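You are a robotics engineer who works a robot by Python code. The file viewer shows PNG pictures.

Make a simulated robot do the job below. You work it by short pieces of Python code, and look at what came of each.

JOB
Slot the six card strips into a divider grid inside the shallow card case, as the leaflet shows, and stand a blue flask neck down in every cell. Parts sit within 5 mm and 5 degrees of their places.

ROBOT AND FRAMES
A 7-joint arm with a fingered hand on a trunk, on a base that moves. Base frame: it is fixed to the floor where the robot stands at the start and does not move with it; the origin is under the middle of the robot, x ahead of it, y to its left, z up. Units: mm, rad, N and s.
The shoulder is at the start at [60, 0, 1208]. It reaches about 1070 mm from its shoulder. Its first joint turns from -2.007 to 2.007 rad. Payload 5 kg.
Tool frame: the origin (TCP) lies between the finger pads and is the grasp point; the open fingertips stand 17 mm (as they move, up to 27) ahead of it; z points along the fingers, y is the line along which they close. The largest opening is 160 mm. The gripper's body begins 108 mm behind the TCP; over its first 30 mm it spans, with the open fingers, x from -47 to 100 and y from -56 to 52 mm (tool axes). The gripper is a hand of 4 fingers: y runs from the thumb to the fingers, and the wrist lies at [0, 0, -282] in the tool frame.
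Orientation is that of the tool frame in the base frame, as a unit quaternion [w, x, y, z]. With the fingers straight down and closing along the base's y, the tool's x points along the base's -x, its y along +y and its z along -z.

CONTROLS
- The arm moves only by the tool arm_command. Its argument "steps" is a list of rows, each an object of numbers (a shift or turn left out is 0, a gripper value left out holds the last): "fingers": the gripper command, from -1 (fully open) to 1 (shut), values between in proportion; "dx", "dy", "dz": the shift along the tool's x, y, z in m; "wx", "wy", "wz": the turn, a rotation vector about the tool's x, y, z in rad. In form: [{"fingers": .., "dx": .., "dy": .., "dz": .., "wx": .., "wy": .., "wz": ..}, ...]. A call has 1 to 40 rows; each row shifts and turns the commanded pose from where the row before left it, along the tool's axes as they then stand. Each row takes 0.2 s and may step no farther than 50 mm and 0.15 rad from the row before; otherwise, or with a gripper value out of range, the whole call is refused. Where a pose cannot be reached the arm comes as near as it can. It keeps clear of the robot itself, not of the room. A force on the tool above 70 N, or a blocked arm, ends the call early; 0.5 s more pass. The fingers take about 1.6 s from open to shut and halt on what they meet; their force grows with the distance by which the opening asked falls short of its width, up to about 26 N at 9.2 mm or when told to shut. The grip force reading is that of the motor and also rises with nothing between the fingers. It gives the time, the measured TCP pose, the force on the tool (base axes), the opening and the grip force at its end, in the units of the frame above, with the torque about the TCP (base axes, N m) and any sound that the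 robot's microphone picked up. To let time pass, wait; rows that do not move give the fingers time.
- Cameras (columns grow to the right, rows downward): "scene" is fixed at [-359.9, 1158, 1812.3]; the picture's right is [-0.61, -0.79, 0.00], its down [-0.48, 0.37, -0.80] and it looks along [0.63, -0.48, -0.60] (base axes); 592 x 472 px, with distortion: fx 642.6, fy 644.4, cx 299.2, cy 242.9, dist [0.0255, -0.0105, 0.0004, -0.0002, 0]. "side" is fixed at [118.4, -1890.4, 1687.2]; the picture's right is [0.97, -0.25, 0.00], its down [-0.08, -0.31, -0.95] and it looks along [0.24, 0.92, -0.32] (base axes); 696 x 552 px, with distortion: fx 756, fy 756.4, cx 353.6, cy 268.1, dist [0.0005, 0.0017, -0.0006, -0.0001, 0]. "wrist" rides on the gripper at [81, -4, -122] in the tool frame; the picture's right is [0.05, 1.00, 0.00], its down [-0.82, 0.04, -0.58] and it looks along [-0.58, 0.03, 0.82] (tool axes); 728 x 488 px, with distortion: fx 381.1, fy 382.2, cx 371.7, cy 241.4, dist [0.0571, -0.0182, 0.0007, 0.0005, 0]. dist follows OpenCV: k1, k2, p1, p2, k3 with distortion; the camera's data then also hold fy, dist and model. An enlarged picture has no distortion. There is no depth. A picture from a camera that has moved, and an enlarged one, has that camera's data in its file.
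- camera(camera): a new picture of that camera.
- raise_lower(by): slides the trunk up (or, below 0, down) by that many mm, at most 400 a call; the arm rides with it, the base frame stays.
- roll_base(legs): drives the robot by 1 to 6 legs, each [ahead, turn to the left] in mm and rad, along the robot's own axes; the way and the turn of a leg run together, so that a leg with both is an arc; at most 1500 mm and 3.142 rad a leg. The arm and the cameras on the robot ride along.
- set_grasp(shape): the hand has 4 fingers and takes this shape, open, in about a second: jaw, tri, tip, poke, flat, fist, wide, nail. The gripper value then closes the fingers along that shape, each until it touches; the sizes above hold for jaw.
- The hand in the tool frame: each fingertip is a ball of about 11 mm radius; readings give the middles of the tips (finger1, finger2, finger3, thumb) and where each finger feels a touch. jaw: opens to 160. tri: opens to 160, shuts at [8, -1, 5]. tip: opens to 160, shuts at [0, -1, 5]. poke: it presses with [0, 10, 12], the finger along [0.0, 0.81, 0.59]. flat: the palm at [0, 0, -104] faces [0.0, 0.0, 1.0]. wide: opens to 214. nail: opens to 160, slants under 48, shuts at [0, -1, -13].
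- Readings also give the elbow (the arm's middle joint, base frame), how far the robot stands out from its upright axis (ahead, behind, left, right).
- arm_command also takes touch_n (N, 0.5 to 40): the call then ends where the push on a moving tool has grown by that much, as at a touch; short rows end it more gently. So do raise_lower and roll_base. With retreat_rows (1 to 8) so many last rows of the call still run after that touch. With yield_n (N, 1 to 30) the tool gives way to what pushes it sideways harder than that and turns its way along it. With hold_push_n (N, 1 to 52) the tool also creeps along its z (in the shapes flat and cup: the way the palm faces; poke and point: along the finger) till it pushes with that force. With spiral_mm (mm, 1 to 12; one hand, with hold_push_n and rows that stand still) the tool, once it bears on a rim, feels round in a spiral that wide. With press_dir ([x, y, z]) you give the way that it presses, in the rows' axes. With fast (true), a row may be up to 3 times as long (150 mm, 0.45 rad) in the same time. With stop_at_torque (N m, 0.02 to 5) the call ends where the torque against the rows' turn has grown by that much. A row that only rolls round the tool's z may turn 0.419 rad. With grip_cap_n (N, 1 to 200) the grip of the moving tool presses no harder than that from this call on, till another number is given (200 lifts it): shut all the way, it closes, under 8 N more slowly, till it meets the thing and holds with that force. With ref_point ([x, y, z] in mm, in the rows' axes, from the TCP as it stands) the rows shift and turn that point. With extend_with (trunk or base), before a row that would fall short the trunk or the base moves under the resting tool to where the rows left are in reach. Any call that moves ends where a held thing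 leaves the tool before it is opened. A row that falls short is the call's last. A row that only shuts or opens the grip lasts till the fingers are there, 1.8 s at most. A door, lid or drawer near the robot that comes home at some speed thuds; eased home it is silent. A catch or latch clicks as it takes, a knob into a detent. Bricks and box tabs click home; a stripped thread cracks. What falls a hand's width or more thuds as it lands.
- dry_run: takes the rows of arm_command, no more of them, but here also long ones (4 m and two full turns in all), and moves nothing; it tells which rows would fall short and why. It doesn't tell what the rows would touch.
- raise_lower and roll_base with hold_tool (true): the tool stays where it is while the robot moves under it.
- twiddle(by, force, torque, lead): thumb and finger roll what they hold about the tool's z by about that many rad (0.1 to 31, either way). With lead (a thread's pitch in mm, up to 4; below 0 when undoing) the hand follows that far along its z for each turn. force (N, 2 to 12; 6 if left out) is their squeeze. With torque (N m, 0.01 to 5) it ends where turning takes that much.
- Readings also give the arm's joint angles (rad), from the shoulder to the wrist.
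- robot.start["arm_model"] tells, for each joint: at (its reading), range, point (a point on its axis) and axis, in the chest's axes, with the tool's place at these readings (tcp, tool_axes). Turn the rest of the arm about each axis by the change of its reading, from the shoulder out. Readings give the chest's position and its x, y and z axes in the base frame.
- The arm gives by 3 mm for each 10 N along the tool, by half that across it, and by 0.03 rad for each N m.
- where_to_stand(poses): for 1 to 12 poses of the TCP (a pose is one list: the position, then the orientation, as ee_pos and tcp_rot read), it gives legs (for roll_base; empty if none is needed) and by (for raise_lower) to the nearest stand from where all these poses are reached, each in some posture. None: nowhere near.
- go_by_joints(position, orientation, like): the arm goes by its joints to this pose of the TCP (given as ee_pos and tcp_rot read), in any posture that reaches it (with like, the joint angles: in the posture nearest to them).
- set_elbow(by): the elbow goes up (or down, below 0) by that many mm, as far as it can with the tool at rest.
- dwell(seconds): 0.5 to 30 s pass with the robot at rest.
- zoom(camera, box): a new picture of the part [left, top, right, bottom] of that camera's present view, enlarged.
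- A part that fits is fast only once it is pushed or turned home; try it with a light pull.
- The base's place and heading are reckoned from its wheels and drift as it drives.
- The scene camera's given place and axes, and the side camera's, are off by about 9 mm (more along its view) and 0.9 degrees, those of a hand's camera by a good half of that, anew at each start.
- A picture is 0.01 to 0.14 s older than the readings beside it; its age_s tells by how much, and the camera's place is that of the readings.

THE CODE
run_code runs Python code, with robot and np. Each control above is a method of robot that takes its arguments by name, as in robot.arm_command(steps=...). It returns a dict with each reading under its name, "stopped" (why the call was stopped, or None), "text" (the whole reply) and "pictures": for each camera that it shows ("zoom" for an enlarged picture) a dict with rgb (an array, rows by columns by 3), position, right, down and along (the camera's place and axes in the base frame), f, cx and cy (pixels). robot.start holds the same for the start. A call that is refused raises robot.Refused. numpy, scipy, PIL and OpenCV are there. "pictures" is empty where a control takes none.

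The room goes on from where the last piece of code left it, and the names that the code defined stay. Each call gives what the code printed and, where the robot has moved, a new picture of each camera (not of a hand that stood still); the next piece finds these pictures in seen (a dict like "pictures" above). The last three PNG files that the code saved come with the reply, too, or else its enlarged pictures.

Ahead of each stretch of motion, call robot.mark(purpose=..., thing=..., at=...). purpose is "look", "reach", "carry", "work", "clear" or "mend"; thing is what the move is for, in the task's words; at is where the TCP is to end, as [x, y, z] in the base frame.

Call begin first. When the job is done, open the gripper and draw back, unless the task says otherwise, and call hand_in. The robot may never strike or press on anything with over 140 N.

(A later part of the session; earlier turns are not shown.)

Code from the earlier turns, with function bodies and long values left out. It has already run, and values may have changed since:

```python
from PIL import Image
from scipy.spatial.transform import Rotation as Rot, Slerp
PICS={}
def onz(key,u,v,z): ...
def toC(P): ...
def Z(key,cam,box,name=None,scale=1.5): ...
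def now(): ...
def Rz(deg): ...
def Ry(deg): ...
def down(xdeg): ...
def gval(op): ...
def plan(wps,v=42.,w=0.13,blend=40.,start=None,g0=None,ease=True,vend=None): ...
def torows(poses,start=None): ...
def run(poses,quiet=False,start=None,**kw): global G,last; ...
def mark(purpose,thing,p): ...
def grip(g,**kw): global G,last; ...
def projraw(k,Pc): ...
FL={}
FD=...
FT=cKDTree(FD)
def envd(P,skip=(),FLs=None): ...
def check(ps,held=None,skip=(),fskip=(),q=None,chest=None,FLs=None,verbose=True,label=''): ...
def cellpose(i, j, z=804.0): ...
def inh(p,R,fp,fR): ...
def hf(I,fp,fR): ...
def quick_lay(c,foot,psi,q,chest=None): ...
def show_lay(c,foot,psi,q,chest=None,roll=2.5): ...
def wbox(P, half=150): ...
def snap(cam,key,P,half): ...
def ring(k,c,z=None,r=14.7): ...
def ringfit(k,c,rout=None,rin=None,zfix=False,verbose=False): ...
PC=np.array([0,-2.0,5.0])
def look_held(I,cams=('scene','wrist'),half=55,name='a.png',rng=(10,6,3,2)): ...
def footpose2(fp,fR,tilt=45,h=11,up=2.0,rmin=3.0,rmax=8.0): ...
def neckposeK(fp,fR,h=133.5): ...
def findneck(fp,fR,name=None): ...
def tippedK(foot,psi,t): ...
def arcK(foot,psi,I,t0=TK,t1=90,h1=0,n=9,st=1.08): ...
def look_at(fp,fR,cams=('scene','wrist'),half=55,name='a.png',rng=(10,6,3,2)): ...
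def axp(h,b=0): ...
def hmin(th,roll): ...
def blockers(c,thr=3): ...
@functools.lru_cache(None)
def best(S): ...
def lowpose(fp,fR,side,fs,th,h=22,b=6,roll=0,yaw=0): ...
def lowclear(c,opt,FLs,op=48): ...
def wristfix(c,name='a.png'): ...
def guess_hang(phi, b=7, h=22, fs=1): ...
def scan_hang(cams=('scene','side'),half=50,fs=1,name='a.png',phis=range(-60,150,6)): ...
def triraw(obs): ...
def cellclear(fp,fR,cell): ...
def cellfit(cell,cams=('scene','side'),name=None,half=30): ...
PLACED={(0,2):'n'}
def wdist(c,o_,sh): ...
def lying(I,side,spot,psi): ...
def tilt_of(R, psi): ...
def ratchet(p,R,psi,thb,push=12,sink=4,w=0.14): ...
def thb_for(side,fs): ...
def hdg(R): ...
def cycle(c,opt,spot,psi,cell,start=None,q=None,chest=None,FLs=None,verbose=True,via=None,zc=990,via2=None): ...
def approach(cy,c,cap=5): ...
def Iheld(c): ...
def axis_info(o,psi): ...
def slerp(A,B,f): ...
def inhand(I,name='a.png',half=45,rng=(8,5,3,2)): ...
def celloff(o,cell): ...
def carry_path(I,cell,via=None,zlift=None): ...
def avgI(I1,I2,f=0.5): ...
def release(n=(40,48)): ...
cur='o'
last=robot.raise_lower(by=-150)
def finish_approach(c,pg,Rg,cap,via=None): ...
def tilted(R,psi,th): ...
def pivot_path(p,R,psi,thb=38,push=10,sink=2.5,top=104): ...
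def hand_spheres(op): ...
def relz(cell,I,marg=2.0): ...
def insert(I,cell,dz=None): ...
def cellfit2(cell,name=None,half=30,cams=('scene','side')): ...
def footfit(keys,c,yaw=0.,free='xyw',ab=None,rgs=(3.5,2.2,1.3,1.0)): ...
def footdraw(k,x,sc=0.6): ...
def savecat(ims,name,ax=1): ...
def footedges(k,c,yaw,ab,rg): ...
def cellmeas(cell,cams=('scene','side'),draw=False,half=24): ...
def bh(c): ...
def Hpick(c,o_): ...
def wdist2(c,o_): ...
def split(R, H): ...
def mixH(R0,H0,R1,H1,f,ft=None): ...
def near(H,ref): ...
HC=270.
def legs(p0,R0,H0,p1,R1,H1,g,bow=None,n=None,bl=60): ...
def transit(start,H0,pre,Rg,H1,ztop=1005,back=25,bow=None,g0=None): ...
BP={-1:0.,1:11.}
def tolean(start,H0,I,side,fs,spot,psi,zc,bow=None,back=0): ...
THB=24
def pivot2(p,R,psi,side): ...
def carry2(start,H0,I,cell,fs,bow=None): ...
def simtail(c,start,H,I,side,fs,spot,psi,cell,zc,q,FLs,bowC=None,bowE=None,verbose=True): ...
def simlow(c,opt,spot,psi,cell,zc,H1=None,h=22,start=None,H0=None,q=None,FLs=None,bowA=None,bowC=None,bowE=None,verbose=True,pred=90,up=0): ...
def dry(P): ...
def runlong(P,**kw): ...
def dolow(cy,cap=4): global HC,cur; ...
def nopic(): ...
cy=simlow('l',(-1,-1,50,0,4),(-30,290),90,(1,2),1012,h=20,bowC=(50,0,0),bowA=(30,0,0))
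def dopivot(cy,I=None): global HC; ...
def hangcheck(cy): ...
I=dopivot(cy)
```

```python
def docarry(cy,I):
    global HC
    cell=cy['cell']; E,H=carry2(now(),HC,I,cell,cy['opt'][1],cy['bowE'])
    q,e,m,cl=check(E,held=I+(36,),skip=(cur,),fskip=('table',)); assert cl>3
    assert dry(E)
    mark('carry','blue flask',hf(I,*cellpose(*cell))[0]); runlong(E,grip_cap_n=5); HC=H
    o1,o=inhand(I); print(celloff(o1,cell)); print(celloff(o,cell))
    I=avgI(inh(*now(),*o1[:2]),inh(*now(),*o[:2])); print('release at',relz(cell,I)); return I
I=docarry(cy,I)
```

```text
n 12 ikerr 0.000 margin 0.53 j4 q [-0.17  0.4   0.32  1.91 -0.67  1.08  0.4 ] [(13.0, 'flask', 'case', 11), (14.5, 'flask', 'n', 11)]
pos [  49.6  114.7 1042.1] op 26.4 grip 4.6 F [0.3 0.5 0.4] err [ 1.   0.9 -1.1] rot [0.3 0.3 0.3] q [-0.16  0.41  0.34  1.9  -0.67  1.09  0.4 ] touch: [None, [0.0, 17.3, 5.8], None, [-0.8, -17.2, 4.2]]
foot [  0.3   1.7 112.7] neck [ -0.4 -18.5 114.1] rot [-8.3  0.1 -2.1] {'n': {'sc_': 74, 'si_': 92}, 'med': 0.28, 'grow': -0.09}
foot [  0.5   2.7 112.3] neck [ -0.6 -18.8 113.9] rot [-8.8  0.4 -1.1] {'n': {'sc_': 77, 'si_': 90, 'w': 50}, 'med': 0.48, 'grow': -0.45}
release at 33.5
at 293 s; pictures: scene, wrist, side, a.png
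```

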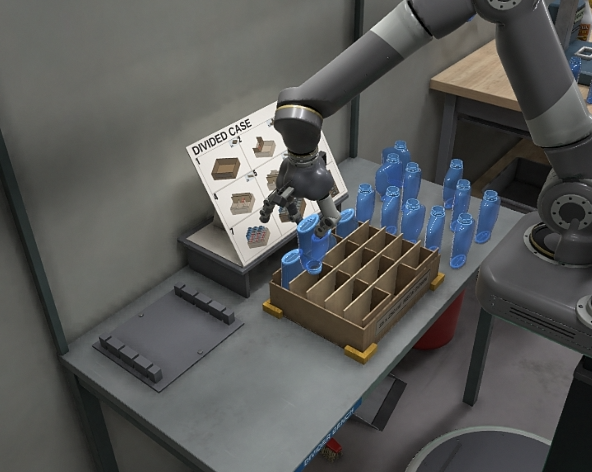

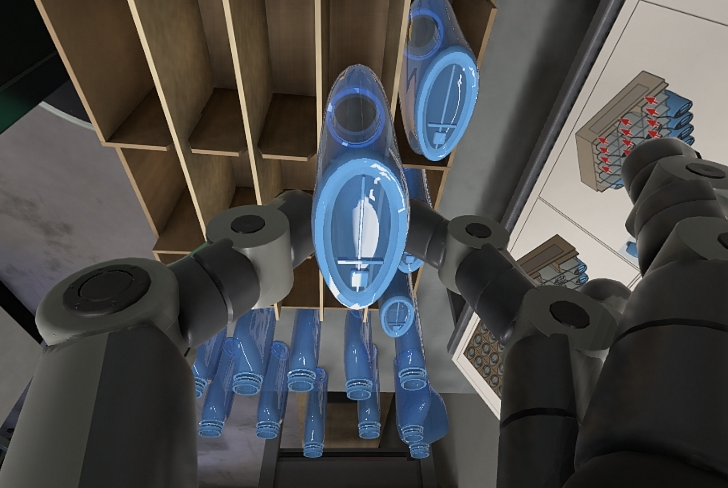

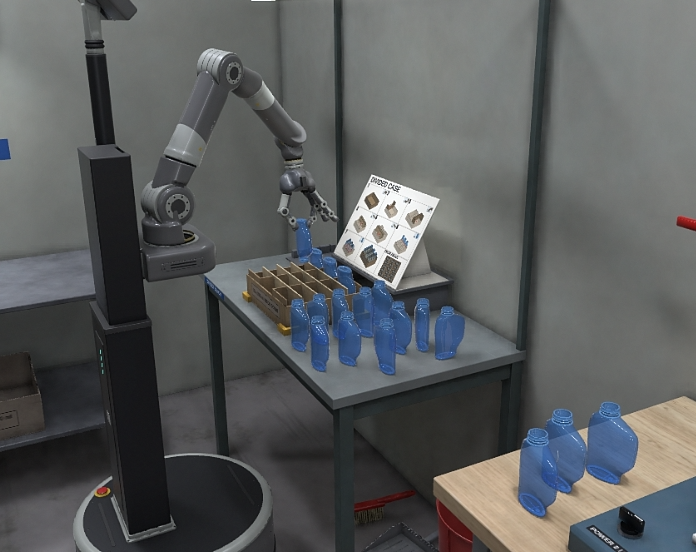

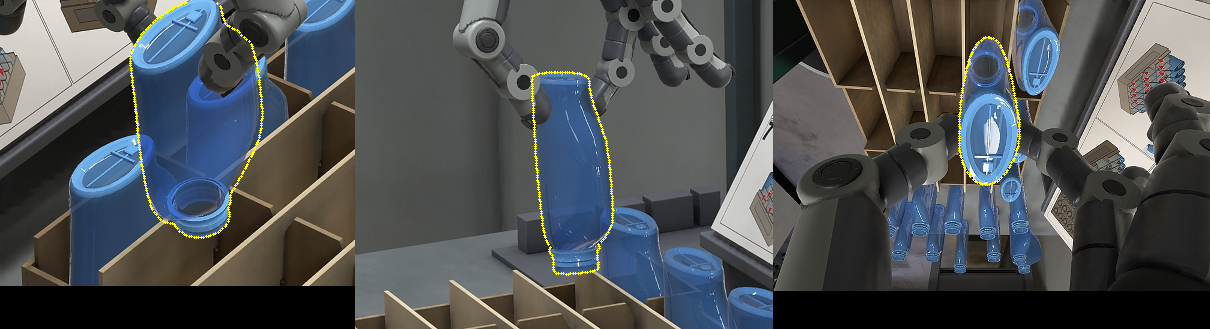

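```python
cell=cy['cell']; insert(I,cell,dz=34.5)
o1,o=inhand(I,half=35,rng=(5,3,2)); print(celloff(o1,cell)); print(celloff(o,cell))
snap('side','si_',now()[0],22); Image.fromarray(PICS['si_']['rgb']).save('b.png')
```

```text
release at 34.5
 n 8 ikerr 0.000 margin 0.57 j4 q [-0.07  0.51  0.35  2.   -0.53  0.75  0.4 ] [(4.8, 'hand', 'n', 7), (9.2, 'flask', 'n', 6)]
cell clearance 2.5
pos [ 49.8 115.1 963.9] op 26.4 grip 5.1 F [-0.1  0.3 -0.6] err [0.4 0.3 0.6] rot [-0.2 -0.  -0.2] q [-0.05  0.51  0.37  1.99 -0.55  0.76  0.42] touch: [None, [0.6, 17.7, 6.0], None, [0.5, -16.8, 4.1]]
foot [ 1.4  2.4 35.7] neck [-0.8 -1.5 35.8] rot [-1.6  0.9  2.5] {'n': {'sc_': 33, 'si_': 48}, 'med': 0.29, 'grow': -1.24}
foot [-0.2  1.5 36.2] neck [ 0.6 -2.1 36.2] rot [-1.5 -0.3  2.2] {'n': {'sc_': 36, 'si_': 49, 'w': 58}, 'med': 0.43, 'grow': -1.23}
at 295 s; pictures: scene, wrist, side, a.png, b.png
```

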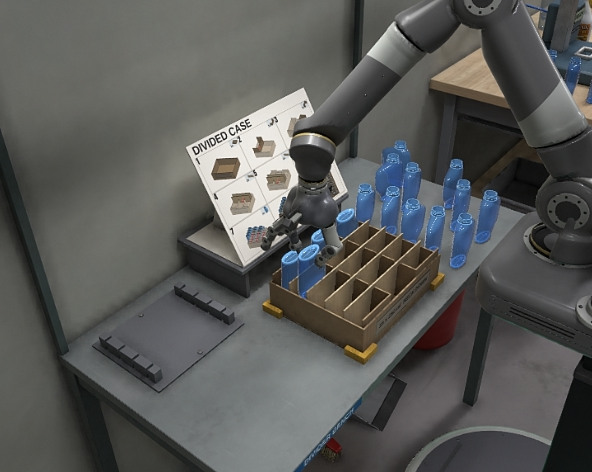

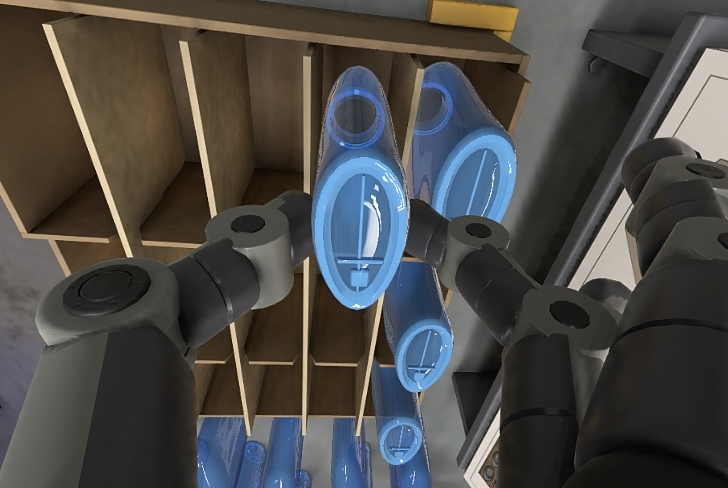

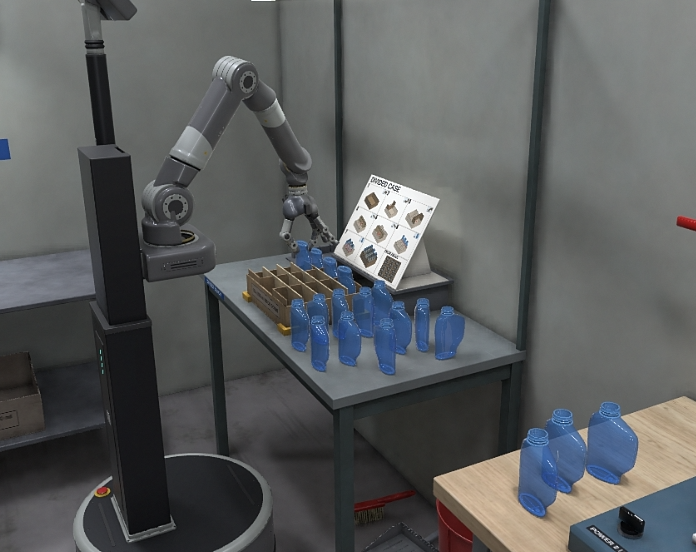

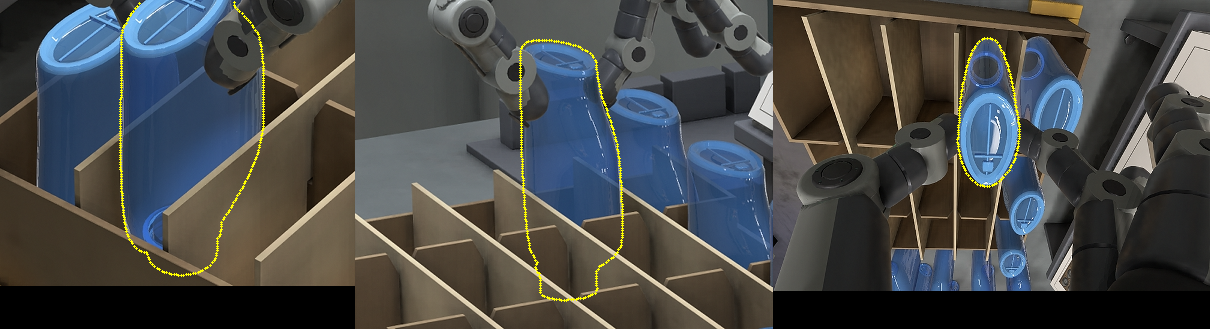

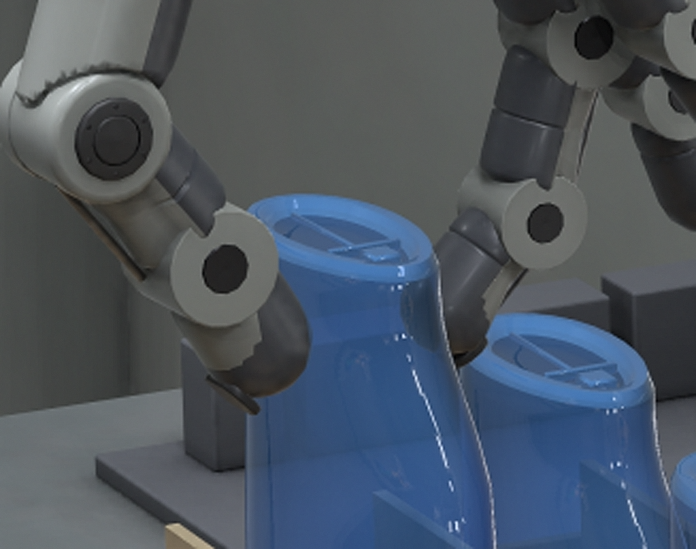

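```python
def dorelease(cell):
    p,R=now(); mark('clear','blue flask',p+[0,0,40]); run([(p,R,gval(48))])
    x,ims=cellmeas(cell,draw=True); savecat(ims,'a.png')
    FL[cur]=(np.r_[x[:2],944.4],Rz(x[3])@cellpose(*cell)[1]); PLACED[cell]=cur
    return x
dorelease(cell);
```

```text
pos [ 50.  115.1 964.3] op 49.0 grip 0.1 F [-0.2  0.  -0.7] err [0.2 0.  0.4] rot [0. 0. 0.] q [-0.05  0.51  0.37  2.   -0.55  0.76  0.42]
cell (1, 2) off [1.7 2.9] yaw 3.7 0.27 [70, 33]
at 297 s; pictures: scene, wrist, side, a.png
```

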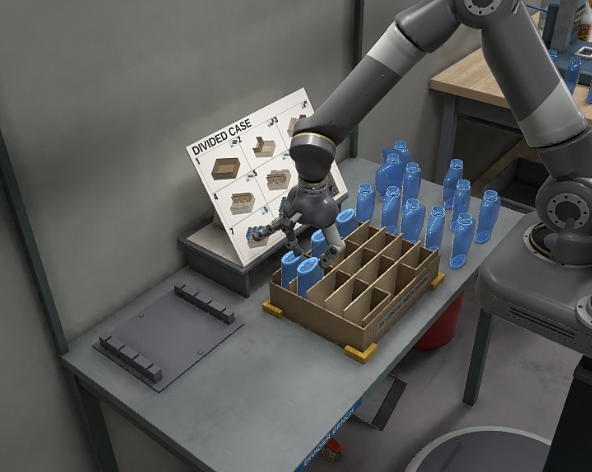

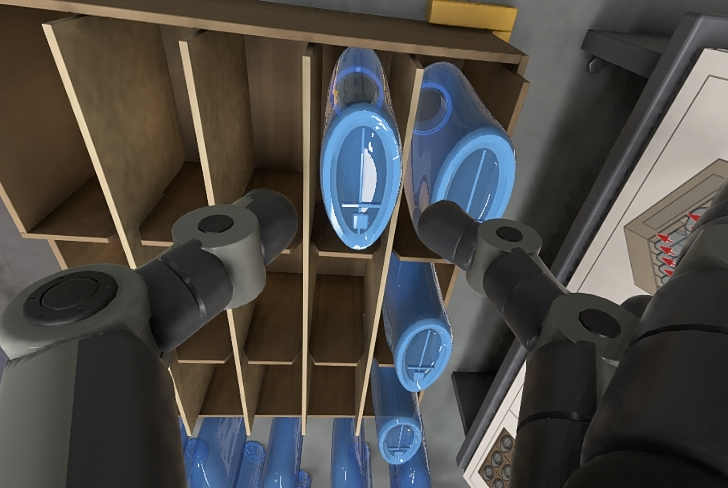

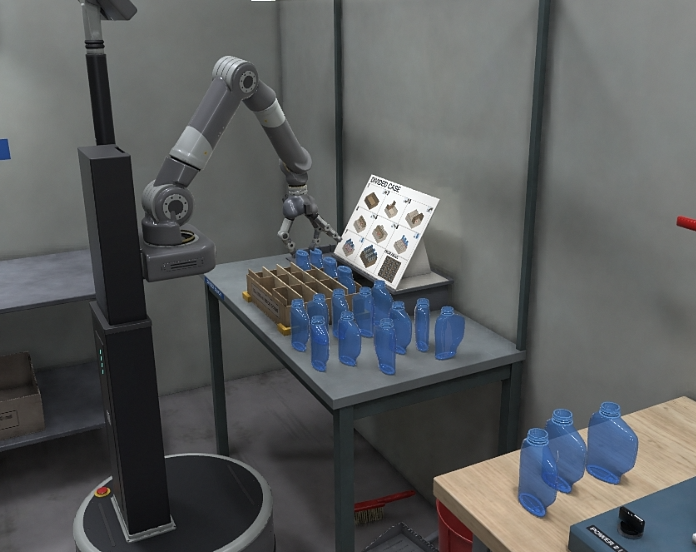

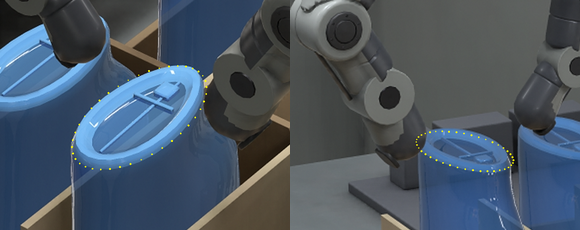

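```python
snap('wrist','w',0,0)
for cc in [(1,2),(0,2),(0,1),(0,0)]:
    cp=cellpose(*cc)[0]; x,r,n=footfit(['w'],cp+[0,0,-2.1],rgs=(6,4,2.2,1.3,1.0)); print(cc,'wrist',(x[:3]-cp).round(1),x[3].round(1),r,n)
    if cc==(1,2): im=footdraw('w',x,1.0)[30:300,250:520]
    x,r,n=footfit(['w'],x[:3],x[3],free='xyzw',rgs=(2.2,1.3,1.0)); print('     z free',(x[:3]-cp).round(1),x[3].round(1),r,n)
    cellmeas(cc,cams=('scene',)); cellmeas(cc)
Image.fromarray(im).resize((540,540),Image.LANCZOS).save('a.png')
```

```text
(1, 2) wrist [-1.1 -0.6 -2.1] -3.3 0.15 [41]
     z free [-0.1 -2.1 -6.9] -1.4 0.19 [47]
cell (1, 2) off [ 1.4 -2.4] yaw -4.8 0.1 [50]
cell (1, 2) off [1.7 2.9] yaw 3.9 0.27 [68, 34]
(0, 2) wrist [-1.3 -5.5 -2.1] -4.5 0.2 [33]
     z free [ 0.4 -6.5 -5. ] -3.4 0.18 [36]
cell (0, 2) off [ 0.7 -1.4] yaw 2.8 0.19 [57]
cell (0, 2) off [ 0.8 -1.6] yaw 2.7 0.25 [58, 36]
(0, 1) wrist [-2.  -2.1 -2.1] 1.2 0.23 [51]
     z free [-1.2 -3.7 -3.7] 2.0 0.19 [53]
cell (0, 1) off [-0.1 -1.9] yaw 2.2 0.19 [40]
cell (0, 1) off [-0.1 -1.8] yaw 2.2 0.21 [39, 42]
(0, 0) wrist [-1.1  4.8 -2.1] 3.3 0.24 [46]
     z free [ 1.5 -5.  -7.4] 6.3 0.22 [48]
cell (0, 0) off [1.1 4.5] yaw 6.0 0.27 [71]
cell (0, 0) off [0.8 4.2] yaw 4.9 0.21 [61, 44]
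at 297 s; pictures: a.png
```

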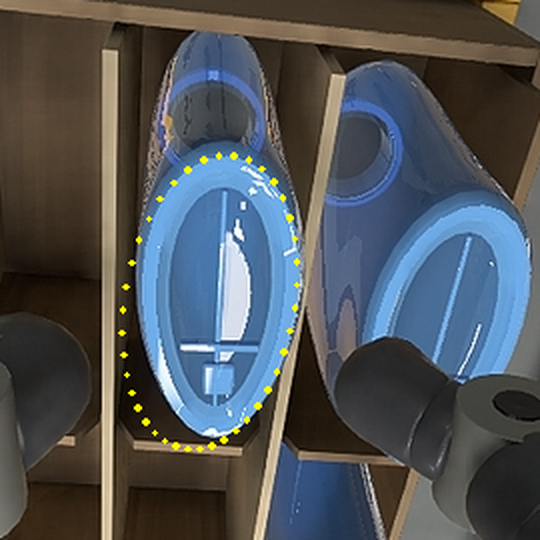

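```python
import cv2
def rect(k,c,yaw=0.,hx=26,hy=44,s=4):
    # rows: +y at top ; cols: +x to the right
    xs=np.arange(-hx*s,hx*s+1)/s; ys=np.arange(hy*s,-hy*s-1,-1)/s; X,Y=np.meshgrid(xs,ys); P=c+np.stack([X,Y,0*X],-1)@Rz(yaw).T
    uv=projraw(k,P).astype(np.float32); return cv2.remap(np.ascontiguousarray(PICS[k]['rgb']),uv[...,0],uv[...,1],cv2.INTER_CUBIC)
def cross(im):
    im=im.copy(); h,w=im.shape[:2]; im[::4,w//2]=(255,255,0); im[h//2,::4]=(255,255,0); return im
rows=[]
for cam in ('scene','wrist'):
    ims=[]
    for cc in [(1,2),(0,2),(0,1),(0,0)]:
        cp=cellpose(*cc)[0]+[0,0,0.4]
        if cam=='scene': snap('scene','sc_',cp,24); k='sc_'
        else:
            uv=projraw('w',cp); k='wz'; Z('wz','wrist',[uv[0]-105,max(0,uv[1]-100),uv[0]+105,min(488,uv[1]+100)])
        ims.append(cross(rect(k,cp)))
    rows.append(np.concatenate(ims,1))
savecat(rows,'a.png',0)
```

```text
at 297 s; pictures: a.png
```

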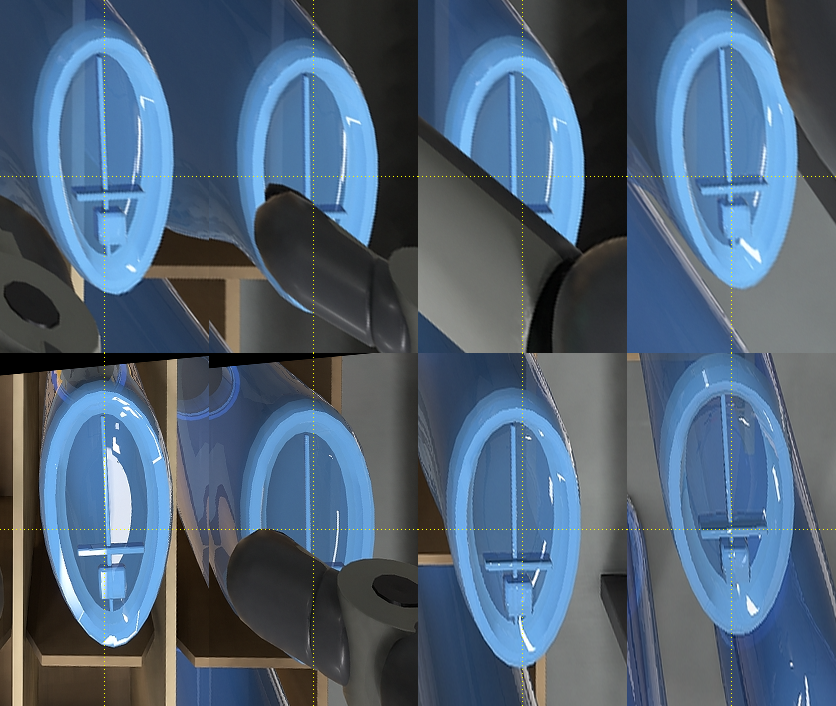

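```python
def onzraw(k,u,v,z):
    s=PICS[k]['scale']; return toC(onz(k,(u+.5)*s-.5,(v+.5)*s-.5,z))
cp=cellpose(1,2)[0]
sv=485/488.
for nm,(u,v),z in (('neck before',(355,118),812+35.5),('neck after',(356,90),812),('rib before',(360,261),941+35.5),('rib after',(361,207),941)):
    print(nm,(onzraw('w',u,v-1.5,z)-cp).round(1))
uv=projraw('w',cp+[0,0,-110]); Z('wz','wrist',[uv[0]-70,uv[1]-60,uv[0]+70,uv[1]+60],'a.png',0.9)
# scene template from flask (1,2)
snap('scene','sc_',cp,24); TPL=rect('sc_',cp+[0.2,2.4,0.4],yaw=3.0,hx=18,hy=36,s=3)
def feat(im):
    g=cv2.GaussianBlur(im[...,1].astype(np.float32),(0,0),1.0); return g-cv2.GaussianBlur(g,(0,0),5)
yy,xx=np.mgrid[36*3:-36*3-1:-1,-18*3:18*3+1]/3.; TM=((xx/16.5)**2+(yy/33)**2<1).astype(np.float32)
def tmatch(k,c,tpl=None,yaws=np.arange(-12,12.1,1.),r=9):
    T=feat(TPL if tpl is None else tpl)*TM; b=[]
    for yw in yaws:
        im=rect(k,c,yw,hx=18+r,hy=36+r,s=3); f=feat(im); bl=(im[...,2].astype(int)-im[...,0]>45)&(im[...,0]<175); f=np.clip(f,-25,25)*cv2.erode(bl.astype(np.float32),np.ones((3,3)))
        S=cv2.matchTemplate(f,np.clip(T,-25,25),cv2.TM_CCORR)/ (np.clip(T,-25,25)**2).sum(); i,j=np.unravel_index(S.argmax(),S.shape); b.append((S.max(),yw,j/3-r,r-i/3))
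    s,yw,dx,dy=max(b); d=Rz(yw)@[dx,dy,0]; return c+d,yw,s
def cellmeas(cell,draw=False,dz=0.4):
    cp=cellpose(*cell)[0]; snap('scene','sc_',cp+[0,0,dz],24); c,yw,s=tmatch('sc_',cp+[0,0,dz]); print('cell',cell,'off',(c-cp)[:2].round(1),'yaw',yw,'score %.2f'%s)
    return np.r_[c,yw],([cross(rect('sc_',cp+[0,0,dz],s=3))] if draw else None)
for cc in [(1,2),(0,2),(0,1),(0,0)]: cellmeas(cc)
```

```text
neck before [  0.6  -2.4 -96.5]
neck after [   1.2    4.5 -132. ]
rib before [ 1.3 -9.1 32.5]
rib after [ 2.5 -8.3 -3. ]
cell (1, 2) off [0.2 2.3] yaw 3.0 score 0.91
cell (0, 2) off [-1.3 -2.4] yaw 1.0 score 0.46
cell (0, 1) off [-1.6 -2.4] yaw 2.0 score 0.38
cell (0, 0) off [-0.6  4.3] yaw 4.0 score 0.72
at 297 s; pictures: a.png
```

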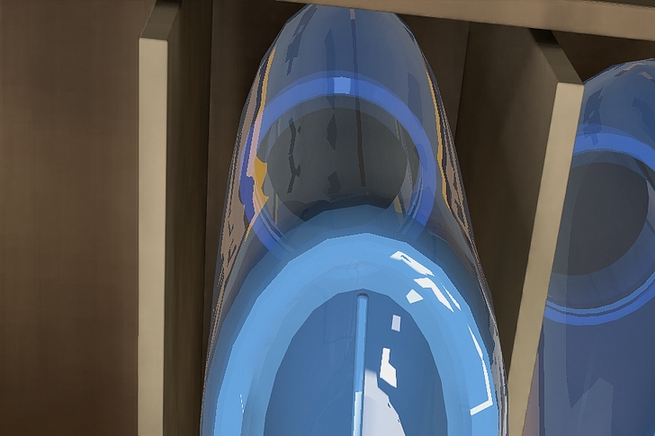

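```python
ims=[]
for cc in [(1,2),(0,2)]:
    cp=cellpose(*cc)[0]
    uv=projraw('w',cp+[0,0,-125]); Z('wz','wrist',[uv[0]-70,max(0,uv[1]-60),uv[0]+70,uv[1]+60])
    ims.append(cross(rect('wz',cp+[0,0,-124.5],hx=30,hy=30,s=5)))
# dividers and walls as a check of the wrist camera's own offset
cp=cellpose(1,2)[0]; snap('wrist','w',0,0)
ims.append(cross(rect('w',np.array([49.7,161.6,885.]),hx=30,hy=30,s=5)))
ims.append(cross(rect('w',np.array([0.3,55.6,904.]),hx=30,hy=30,s=5)))
savecat(ims,'a.png')
```

```text
at 297 s; pictures: a.png
```

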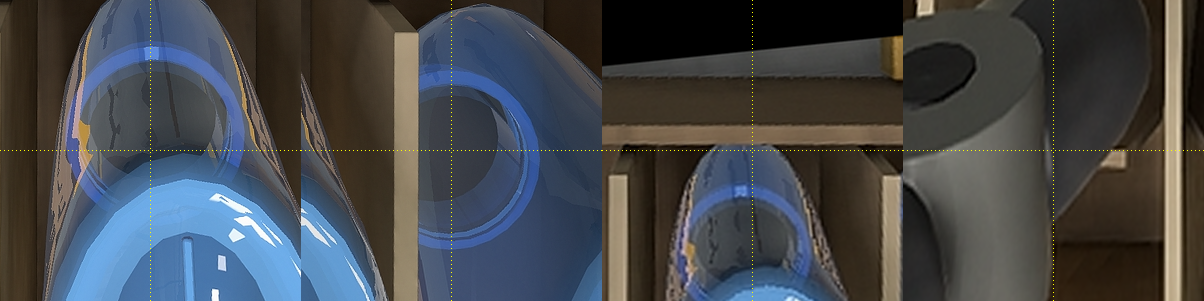

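```python
for cc,c in PLACED.items():
    x,_=cellmeas(cc); FL[c]=(x[:3],Rz(x[3])@cellpose(*cc)[1])
fp,fR=FL['m']; Ih=guess_hang(0,b=8,h=11); pg,Rg=hf(Ih,fp,fR); print(pg)
p,R=now(); p0=p+[0,0,22]; p1=pg+[0,0,45]
A=plan([(p0,R,gval(50),15)]+legs(p0,R,90,p1,Rg,-86,gval(50),bow=(-45,0,10),n=4,bl=25)+[(pg,Rg,gval(48))],v=40,w=0.145)
check(A); print(dry(A)); nopic()
```

```text
cell (0, 2) off [-1.3 -2.4] yaw 1.0 score 0.46
cell (0, 0) off [-0.6  4.3] yaw 4.0 score 0.72
cell (0, 1) off [-1.6 -2.4] yaw 2.0 score 0.38
cell (1, 2) off [0.2 2.3] yaw 3.0 score 0.91
[  96.93 -102.52  938.4 ]
 n 25 ikerr 0.000 margin 0.42 j7 q [-0.13  0.6  -0.27  1.9   0.04  0.78  2.58] [(4.1, 'hand', 'm', 24), (17.6, 'hand', 'case', 24), (18.1, 'hand', 'n', 0), (22.3, 'hand', 'l', 0)]
True
at 297 s; pictures: scene, wrist, side, a.png
```

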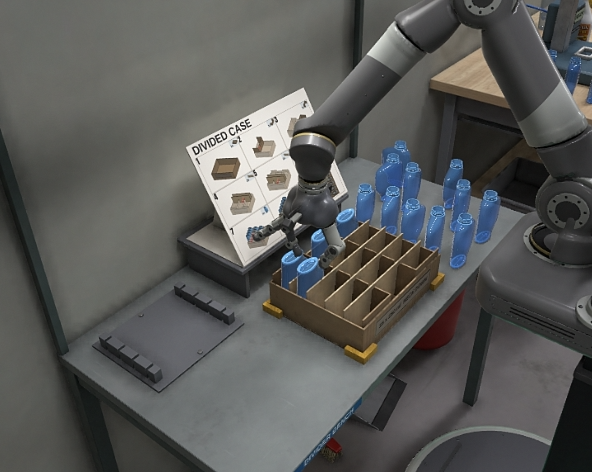

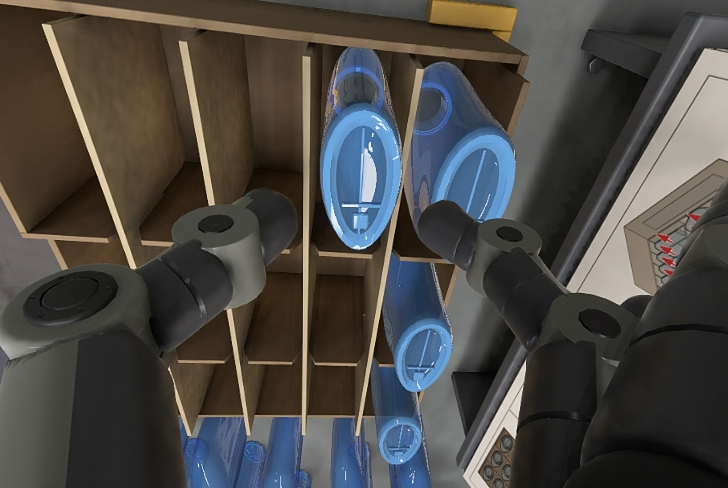

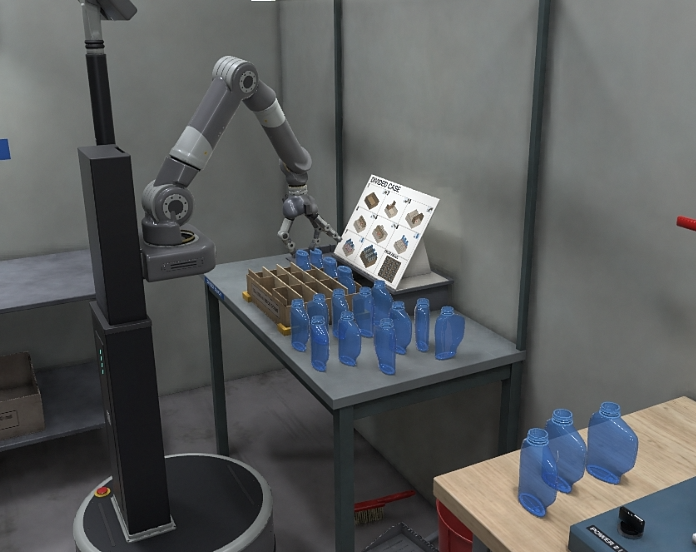

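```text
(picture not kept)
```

```python
cur='m'; cell=(0,0)
mark('mend','blue flask',pg); run(A); HC=-86
grip(1.0,grip_cap_n=5)
x,_=cellmeas(cell); p,R=now(); Im=inh(p,R,x[:3],Rz(x[3])@cellpose(*cell)[1]); print(Im[0])
d=np.array([0.,-4.3,0]); R2=Rz(-3.5)@R; c=FL['m'][0]; p2=c+Rz(-3.5)@(p-c)+d
run([(p+[0,0,2.5],R,1.0),((p+p2)/2+[0,0,3],slerp(R,R2,0.5),1.0),(p2+[0,0,2.5],R2,1.0),(p2+[0,0,-0.5],R2,1.0)])
x,ims=cellmeas(cell,draw=True); savecat(ims,'a.png')
```

```text
pos [  97.1 -102.8  938.2] op 49.0 grip 0.0 F [ 0.4  0.2 -0.4] err [ 0.2 -0.2 -0.2] rot [ 0.1 -0.2  0.1] q [-0.14  0.6  -0.29  1.9   0.07  0.78  2.56]
pos [  97.5 -103.6  937.6] op 28.2 grip 4.9 F [-0.4 -0.3 -1. ] q [-0.14  0.6  -0.29  1.9   0.07  0.78  2.56] touch: [None, [-2.0, 16.4, 7.9], None, [-1.3, -16.8, 4.5]]
cell (0, 0) off [-1.6  3.2] yaw 4.0 score 0.76
[-8.13 -0.54 -6.78]
pos [  97.  -107.4  937.5] op 28.5 grip 5.1 F [-0.1 -0.3  0.6] err [0.1 0.4 0.4] rot [-0.2  0.   0.2] q [-0.13  0.6  -0.28  1.9   0.06  0.77  2.62] touch: [None, [-2.4, 15.9, 6.9], None, [-1.0, -17.0, 5.0]]
cell (0, 0) off [-2.3  0.6] yaw 1.0 score 0.77
at 305 s; pictures: scene, wrist, side, a.png
```

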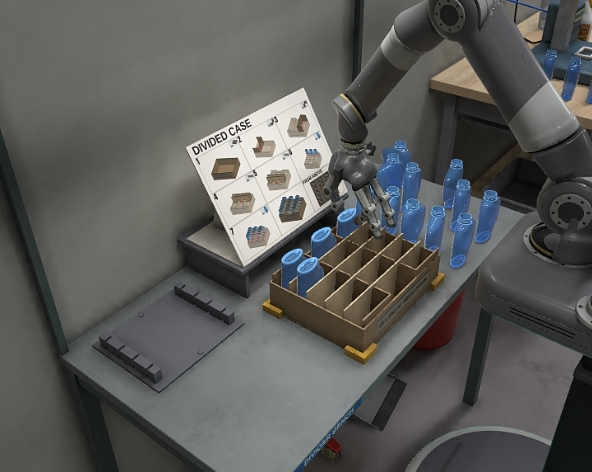

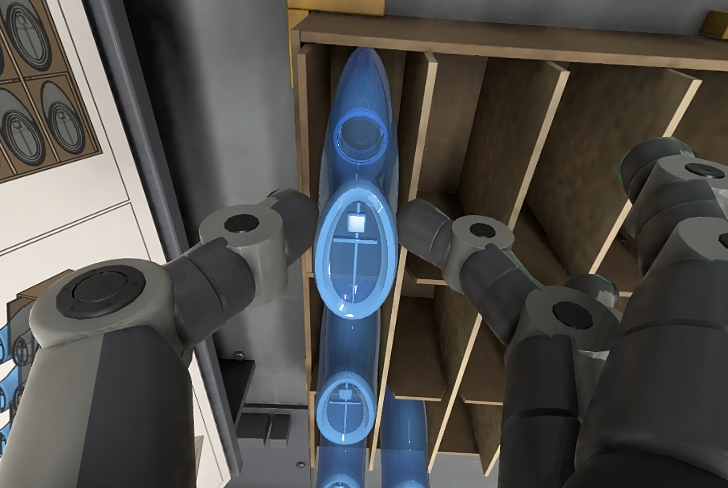

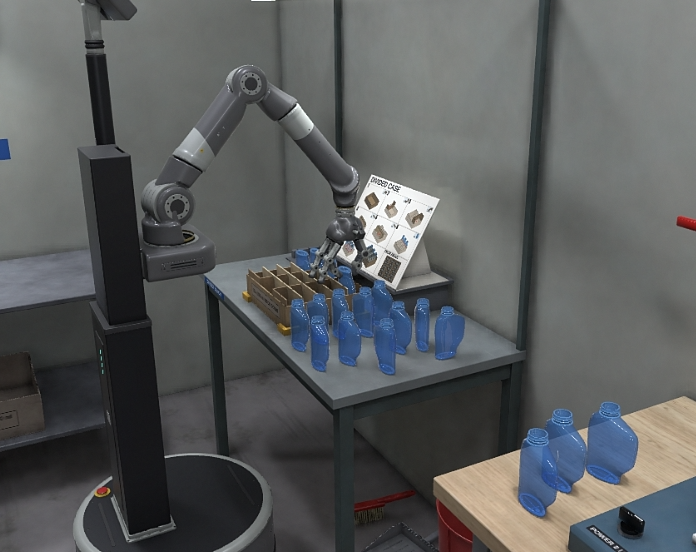

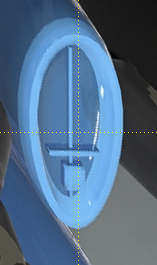

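```python
p,R=now(); mark('clear','blue flask',p+[0,0,40]); run([(p,R,gval(48))])
x,_=cellmeas(cell); FL['m']=(x[:3],Rz(x[3])@cellpose(*cell)[1])
BP={-1:2.5,1:13.}
def neckcarry(start,H0,I,stand,H1,fs,zc,bow=None):
    pg,Rg=start; fR=Rz(H1+(180 if fs==1 else 0)); ps,Rs=hf(I,np.array([*stand,800.]),fR)
    p0=pg+[0,0,zc]; p1=ps+[0,0,zc]
    C=plan([(p0,Rg,1.0,max(8,zc*0.4))]+legs(p0,Rg,H0,p1,Rs,H1,1.0,bow,bl=max(8,zc*0.4))+[(ps+[0,0,-0.5],Rs,1.0)],start=start,g0=1.0,v=36 if zc>30 else 26,w=0.14,vend=5.)
    return C,(np.array([*stand,800.1]),fR)
def slide(start,fl,side,fs,h=21):
    pg,Rg=lowpose(*fl,side,fs,38,h,BP[side]); p,R=start
    return [(p,R,gval(50))]+plan([(pg-Rg[:,2]*55+[0,0,14],Rg,gval(50),35),(pg,Rg,gval(48))],start=start,g0=gval(50),v=24,w=0.13),pg,Rg
def simneck(c,fs,Hn,stand,Hs,side,spot,psi,cell,zn=8,start=None,H0=None,q=None,FLs=None,bowA=None,bowN=None,bowE=None,verbose=True,h=21):
    FLs=dict(FL if FLs is None else FLs); start=now() if start is None else start; H0=HC if H0 is None else H0; fp,fR=FLs[c]
    Hn=near(np.degrees(np.arctan2(fR[1,0],fR[0,0]))+(180 if fs==1 else 0),Hn); Rn=down(Hn); pn=fp+[0,0,133.5]-Rn@PC; pre=pn+[0,0,33]
    A=transit(start,H0,pre,Rn,Hn,ztop=990,back=10,bow=bowA); q=check(A,q=q,FLs=FLs,verbose=verbose,label='A')[0]
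    q=check([(pn+[0,0,15],Rn,gval(48)),(pn,Rn,gval(46)),(pn,Rn,gval(42))],q=q,skip=(c,),FLs=FLs,verbose=verbose,label='B')[0]
    I=inh(pn,Rn,fp,fR); N,fl=neckcarry((pn,Rn),Hn,I,stand,Hs,fs,zn,bowN); q=check(N,held=I+(41,),skip=(c,),fskip=('table',),q=q,FLs=FLs,verbose=verbose,label='N')[0]
    FLs[c]=fl; S,pg,Rg=slide(N[-1][:2],fl,side,fs,h); q=check(S,q=q,skip=(c,),FLs=FLs,verbose=verbose,label='S')[0]
    out=simtail(c,(pg,Rg),Hs,inh(pg,Rg,*fl),side,fs,spot,psi,cell,None,q,FLs,None,bowE,verbose)
    return dict(c=c,opt=(side,fs),A=A,pn=pn,Rn=Rn,H=Hn,Hs=Hs,stand=stand,zn=zn,bowN=bowN,spot=spot,psi=psi,cell=cell,zc=None,bowC=None,bowE=bowE,out=out,h=h)
cy=simneck('i',-1,-90,(-122,-522),-90,1,(-120,-515),90,(1,1)); nopic()
```

```text
pos [  97.1 -107.7  937.3] op 46.9 grip 0.1 F [ 0.6 -0.1 -0.3] err [ 0.1 -0.3 -0.2] rot [ 0.2 -0.   0. ] q [-0.13  0.6  -0.28  1.9   0.06  0.77  2.62]
cell (0, 0) off [-0.7 -0. ] yaw 1.0 score 0.73
A n 12 ikerr 0.000 margin 0.39 j7 q [ 0.55  0.43 -0.41  2.12  0.08  0.75  1.8 ] [(6.3, 'hand', 'm', 0), (21.1, 'hand', 'i', 11)]
B n 3 ikerr 0.000 margin 0.44 j4 q [ 0.58  0.49 -0.38  2.12  0.15  0.67  1.78] [(16.0, 'hand', 'j', 1)]
N n 8 ikerr 0.000 margin 0.45 j4 q [ 0.73  0.68 -0.37  1.79  0.11  0.86  1.65] [(20.8, 'hand', 'j', 1)]
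S n 11 ikerr 0.000 margin 0.78 j4 q [ 1.07  1.34 -0.19  0.92 -0.17  1.88  1.22] [(9.5, 'hand', 'table', 10)]
C n 14 ikerr 0.000 margin 0.37 j4 q [ 0.21  0.91 -0.58  2.2   0.65 -0.34  2.15] [(-11.1, 'hand', 'j', 13), (20.1, 'hand', 'table', 0), (24.8, 'flask', 'j', 12)]
D n 16 ikerr 0.000 margin 0.38 j4 q [ 0.96  0.9  -0.19  1.47 -0.04  1.41  1.43] [(-9.8, 'hand', 'j', 0)]
  swing (24, 'j')
E n 27 ikerr 0.000 margin 0.43 j2 q [ 0.34  0.35  0.45  2.01 -0.31  0.94 -0.11] [(11.9, 'flask', 'o', 26), (13.0, 'flask', 'case', 26), (20.7, 'flask', 'j', 7), (23.3, 'flask', 'g', 12)]
F dz 36 n 6 ikerr 0.000 margin 0.51 j4 q [ 0.29  0.49  0.41  2.05 -0.33  0.74 -0.  ] [(13.3, 'hand', 'o', 5)]
at 307 s; pictures: scene, wrist, side, a.png
```

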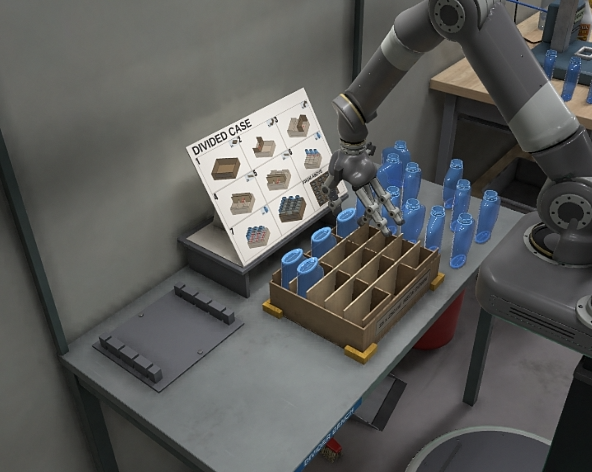

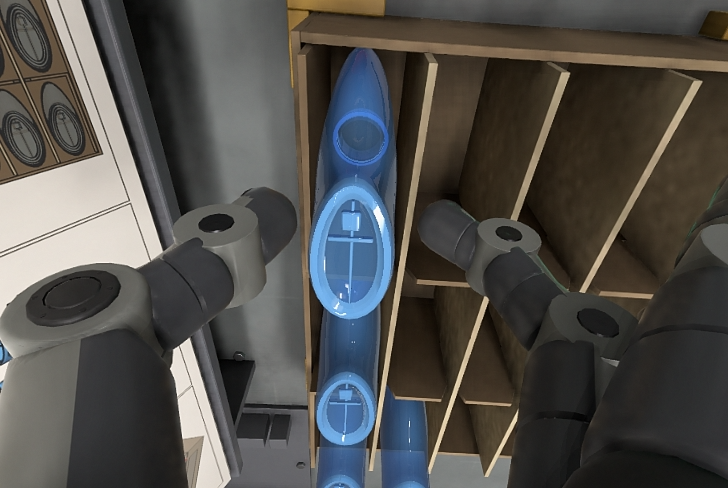

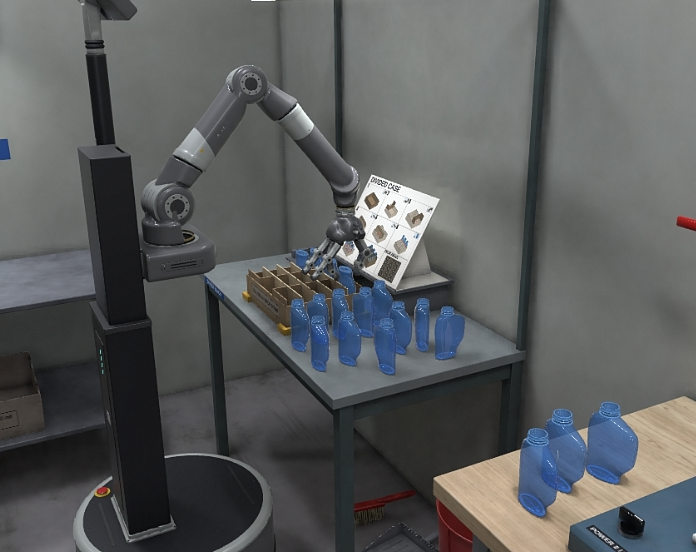

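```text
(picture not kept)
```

```python
TL={-1:63.,1:66.}
def pivot2(p,R,psi,side): return pivot_path(p,R,psi,thb=THB,push=10,sink=2 if side==-1 else 3,top=106)
def slide(start,fl,side,fs,h=21,th=38):
    pg,Rg=lowpose(*fl,side,fs,th,h,BP[side]); p,R=start
    return [(p,R,gval(50))]+plan([(pg-Rg[:,2]*45+[0,0,25],slerp(R,Rg,0.9),gval(50),35),(pg,Rg,gval(48))],start=start,g0=gval(50),v=24,w=0.13),pg,Rg
def simneck(c,fs,Hn,stand,Hs,side,spot,psi,cell,zn=8,start=None,H0=None,q=None,FLs=None,bowA=None,bowN=None,bowE=None,verbose=True,h=21,th=38,lean=0):
    FLs=dict(FL if FLs is None else FLs); start=now() if start is None else start; H0=HC if H0 is None else H0; fp,fR=FLs[c]
    Hn=near(np.degrees(np.arctan2(fR[1,0],fR[0,0]))+(180 if fs==1 else 0),Hn); Rn=down(Hn)@Ry(lean); pn=fp+[0,0,133.5]-Rn@PC; pre=pn+[0,0,33]
    A=transit(start,H0,pre,Rn,Hn,ztop=990,back=10,bow=bowA); q=check(A,q=q,FLs=FLs,verbose=verbose,label='A')[0]
    q=check([(pn+[0,0,15],Rn,gval(48)),(pn,Rn,gval(46)),(pn,Rn,gval(42))],q=q,skip=(c,),FLs=FLs,verbose=verbose,label='B')[0]
    I=inh(pn,Rn,fp,fR); N,fl=neckcarry((pn,Rn),Hn,I,stand,Hs,fs,zn,bowN); q=check(N,held=I+(41,),skip=(c,),fskip=('table',),q=q,FLs=FLs,verbose=verbose,label='N')[0]
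    FLs[c]=fl; S,pg,Rg=slide(N[-1][:2],fl,side,fs,h,th); q=check(S,q=q,skip=(c,),FLs=FLs,verbose=verbose,label='S')[0]
    if verbose:
        w=[]
        for p_,R_,g in S[1:]:
            Sp=hand_spheres(80*(1-g)); P_=p_+Sp[:,:3]@R_.T; w.append(round((FT.query((P_-fl[0])@fl[1])[0]-Sp[:,3]).min(),1))
        print('  own flask',w)
    out=simtail(c,(pg,Rg),Hs,inh(pg,Rg,*fl),side,fs,spot,psi,cell,None,q,FLs,None,bowE,verbose)
    return dict(c=c,opt=(side,fs),A=A,pn=pn,Rn=Rn,H=Hn,Hs=Hs,stand=stand,zn=zn,bowN=bowN,spot=spot,psi=psi,cell=cell,zc=None,bowC=None,bowE=bowE,out=out,h=h,th=th)
cy=simneck('i',-1,-90,(-124,-520),-90,1,(-124,-532),90,(1,1),th=44,h=19)
```

```text
A n 12 ikerr 0.000 margin 0.39 j7 q [ 0.55  0.43 -0.41  2.12  0.08  0.75  1.8 ] [(6.3, 'hand', 'm', 0), (21.1, 'hand', 'i', 11)]
B n 3 ikerr 0.000 margin 0.44 j4 q [ 0.58  0.49 -0.38  2.12  0.15  0.67  1.78] [(16.0, 'hand', 'j', 1)]
N n 8 ikerr 0.000 margin 0.45 j4 q [ 0.73  0.67 -0.37  1.8   0.12  0.86  1.65] [(21.0, 'hand', 'j', 1)]
S n 11 ikerr 0.000 margin 0.69 j4 q [ 1.1   1.45 -0.18  0.73 -0.28  2.12  1.12] [(7.5, 'hand', 'table', 10)]
  own flask [np.float64(4.9), np.float64(4.9), np.float64(3.8), np.float64(3.0), np.float64(4.5), np.float64(4.6), np.float64(4.1), np.float64(3.3), np.float64(3.6), np.float64(3.9)]
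C n 12 ikerr 0.000 margin 0.53 j4 q [ 0.53  0.79 -0.43  2.03  0.4   0.1   1.9 ] [(18.5, 'hand', 'table', 0), (21.2, 'hand', 'j', 11)]
D n 14 ikerr 0.000 margin 0.56 j4 q [ 0.96  0.93 -0.23  1.41 -0.04  1.46  1.39] [(22.8, 'hand', 'j', 0)]
  swing (29, 'j')
E n 27 ikerr 0.000 margin 0.43 j2 q [ 0.31  0.34  0.42  2.01 -0.29  0.94 -0.12] [(11.9, 'flask', 'o', 26), (13.0, 'flask', 'case', 26), (20.1, 'flask', 'j', 8), (23.7, 'flask', 'g', 13)]
F dz 36 n 6 ikerr 0.000 margin 0.51 j4 q [ 0.27  0.48  0.38  2.05 -0.3   0.73 -0.02] [(13.3, 'hand', 'o', 5)]
at 307 s; pictures: none, as the robot has not moved
```

```python
def doneck1(cy):
    global cur,HC
    cur=cy['c']; fp,fR=FL[cur]; assert dry(cy['A'])
    mark('reach','blue flask',cy['pn']); runlong(cy['A']); HC=cy['H']; Rn=cy['Rn']
    fw=findneck(fp,fR); tgt=fw+down(HC)@[3,0.5,0]; assert np.linalg.norm((tgt-fp)[:2])<11
    pn=tgt+[0,0,133.4]-Rn@PC; print('shift',((pn-cy['pn'])@Rn).round(1))
    run(plan([(pn+[0,0,15],Rn,gval(48),8),(pn,Rn,gval(45))],v=14)); assert not last['stopped']
    grip(1.0,grip_cap_n=5); t=last['touch']; assert t[1] and t[3] and 24<last['opening']<35
    p,R=now(); c=p+R@[0,(t[1][1]+t[3][1])/2,5]; I=inh(p,R,np.r_[c[:2],800.],fR)
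    N,fl=neckcarry((p,R),HC,I,cy['stand'],cy['Hs'],cy['opt'][1],cy['zn'],cy['bowN'])
    q,e,m,cl=check(N,held=I+(41,),skip=(cur,),fskip=('table',)); assert cl>2 and dry(N)
    mark('carry','blue flask',N[-1][0]); runlong(N,grip_cap_n=5); HC=cy['Hs']
    p,R=now(); FL[cur]=(np.r_[(p+R@I[0])[:2],800.1],fl[1])
    o1,o=inhand(I,rng=(7,4,2)); print('fixed',(o1[0]-FL[cur][0]).round(1),np.degrees(Rot.from_matrix(o1[1]@fl[1].T).as_rotvec()).round(1),o1[2],'all',(o[0]-FL[cur][0]).round(1),np.degrees(Rot.from_matrix(o[1]@fl[1].T).as_rotvec()).round(1))
doneck1(cy)
```

```text
pos [-141.6 -409.   974. ] op 49.1 grip 0.1 F [-1.3  0.1 -0.1] err [-1.8  0.9  2.4] rot [ 0.   0.3 -0.3] q [ 0.53  0.43 -0.43  2.12  0.08  0.76  1.8 ]
neck [-137.9 -403.4  940.1] off [-0.1  6.4] (0.16, 72) free z [-137.9 -403.4  940.1]
shift [-3.4  0.5  0.1]
pos [-142.1 -405.8  937. ] op 44.5 grip 0.0 F [ 0.9  0.3 -0.6] err [-1.7  0.6 -1.5] rot [ 0.  -0.3 -0.3] q [ 0.57  0.49 -0.38  2.14  0.17  0.65  1.77]
pos [-142.3 -405.8  937.1] op 28.0 grip 5.3 F [-0.4  0.1  0.4] q [ 0.57  0.49 -0.38  2.14  0.17  0.65  1.77] touch: [None, [0.8, 16.3, 6.0], None, [2.4, -15.2, 4.6]]
 n 8 ikerr 0.000 margin 0.43 j4 q [ 0.72  0.68 -0.37  1.8   0.13  0.85  1.64] [(20.7, 'hand', 'j', 1)]
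pos [-121.9 -520.5  936.9] op 27.6 grip 4.8 F [-0.3  0.2  0.3] err [ 1.6 -0.5  0.3] rot [-0.   0.   0.2] q [ 0.72  0.68 -0.37  1.79  0.12  0.86  1.65] touch: [None, [1.1, 15.4, 6.1], None, [1.0, -15.3, 4.1]]
fixed [ 2.8 -3.2  1. ] [ 1.3 -0.5 -4.9] {'n': {'sc_': 68, 'si_': 92}, 'med': 0.45, 'grow': -0.89} all [ 2.6 -4.3  1.2] [ 0.5 -0.5 -5.4]
at 314 s; pictures: scene, wrist, side, a.png
```

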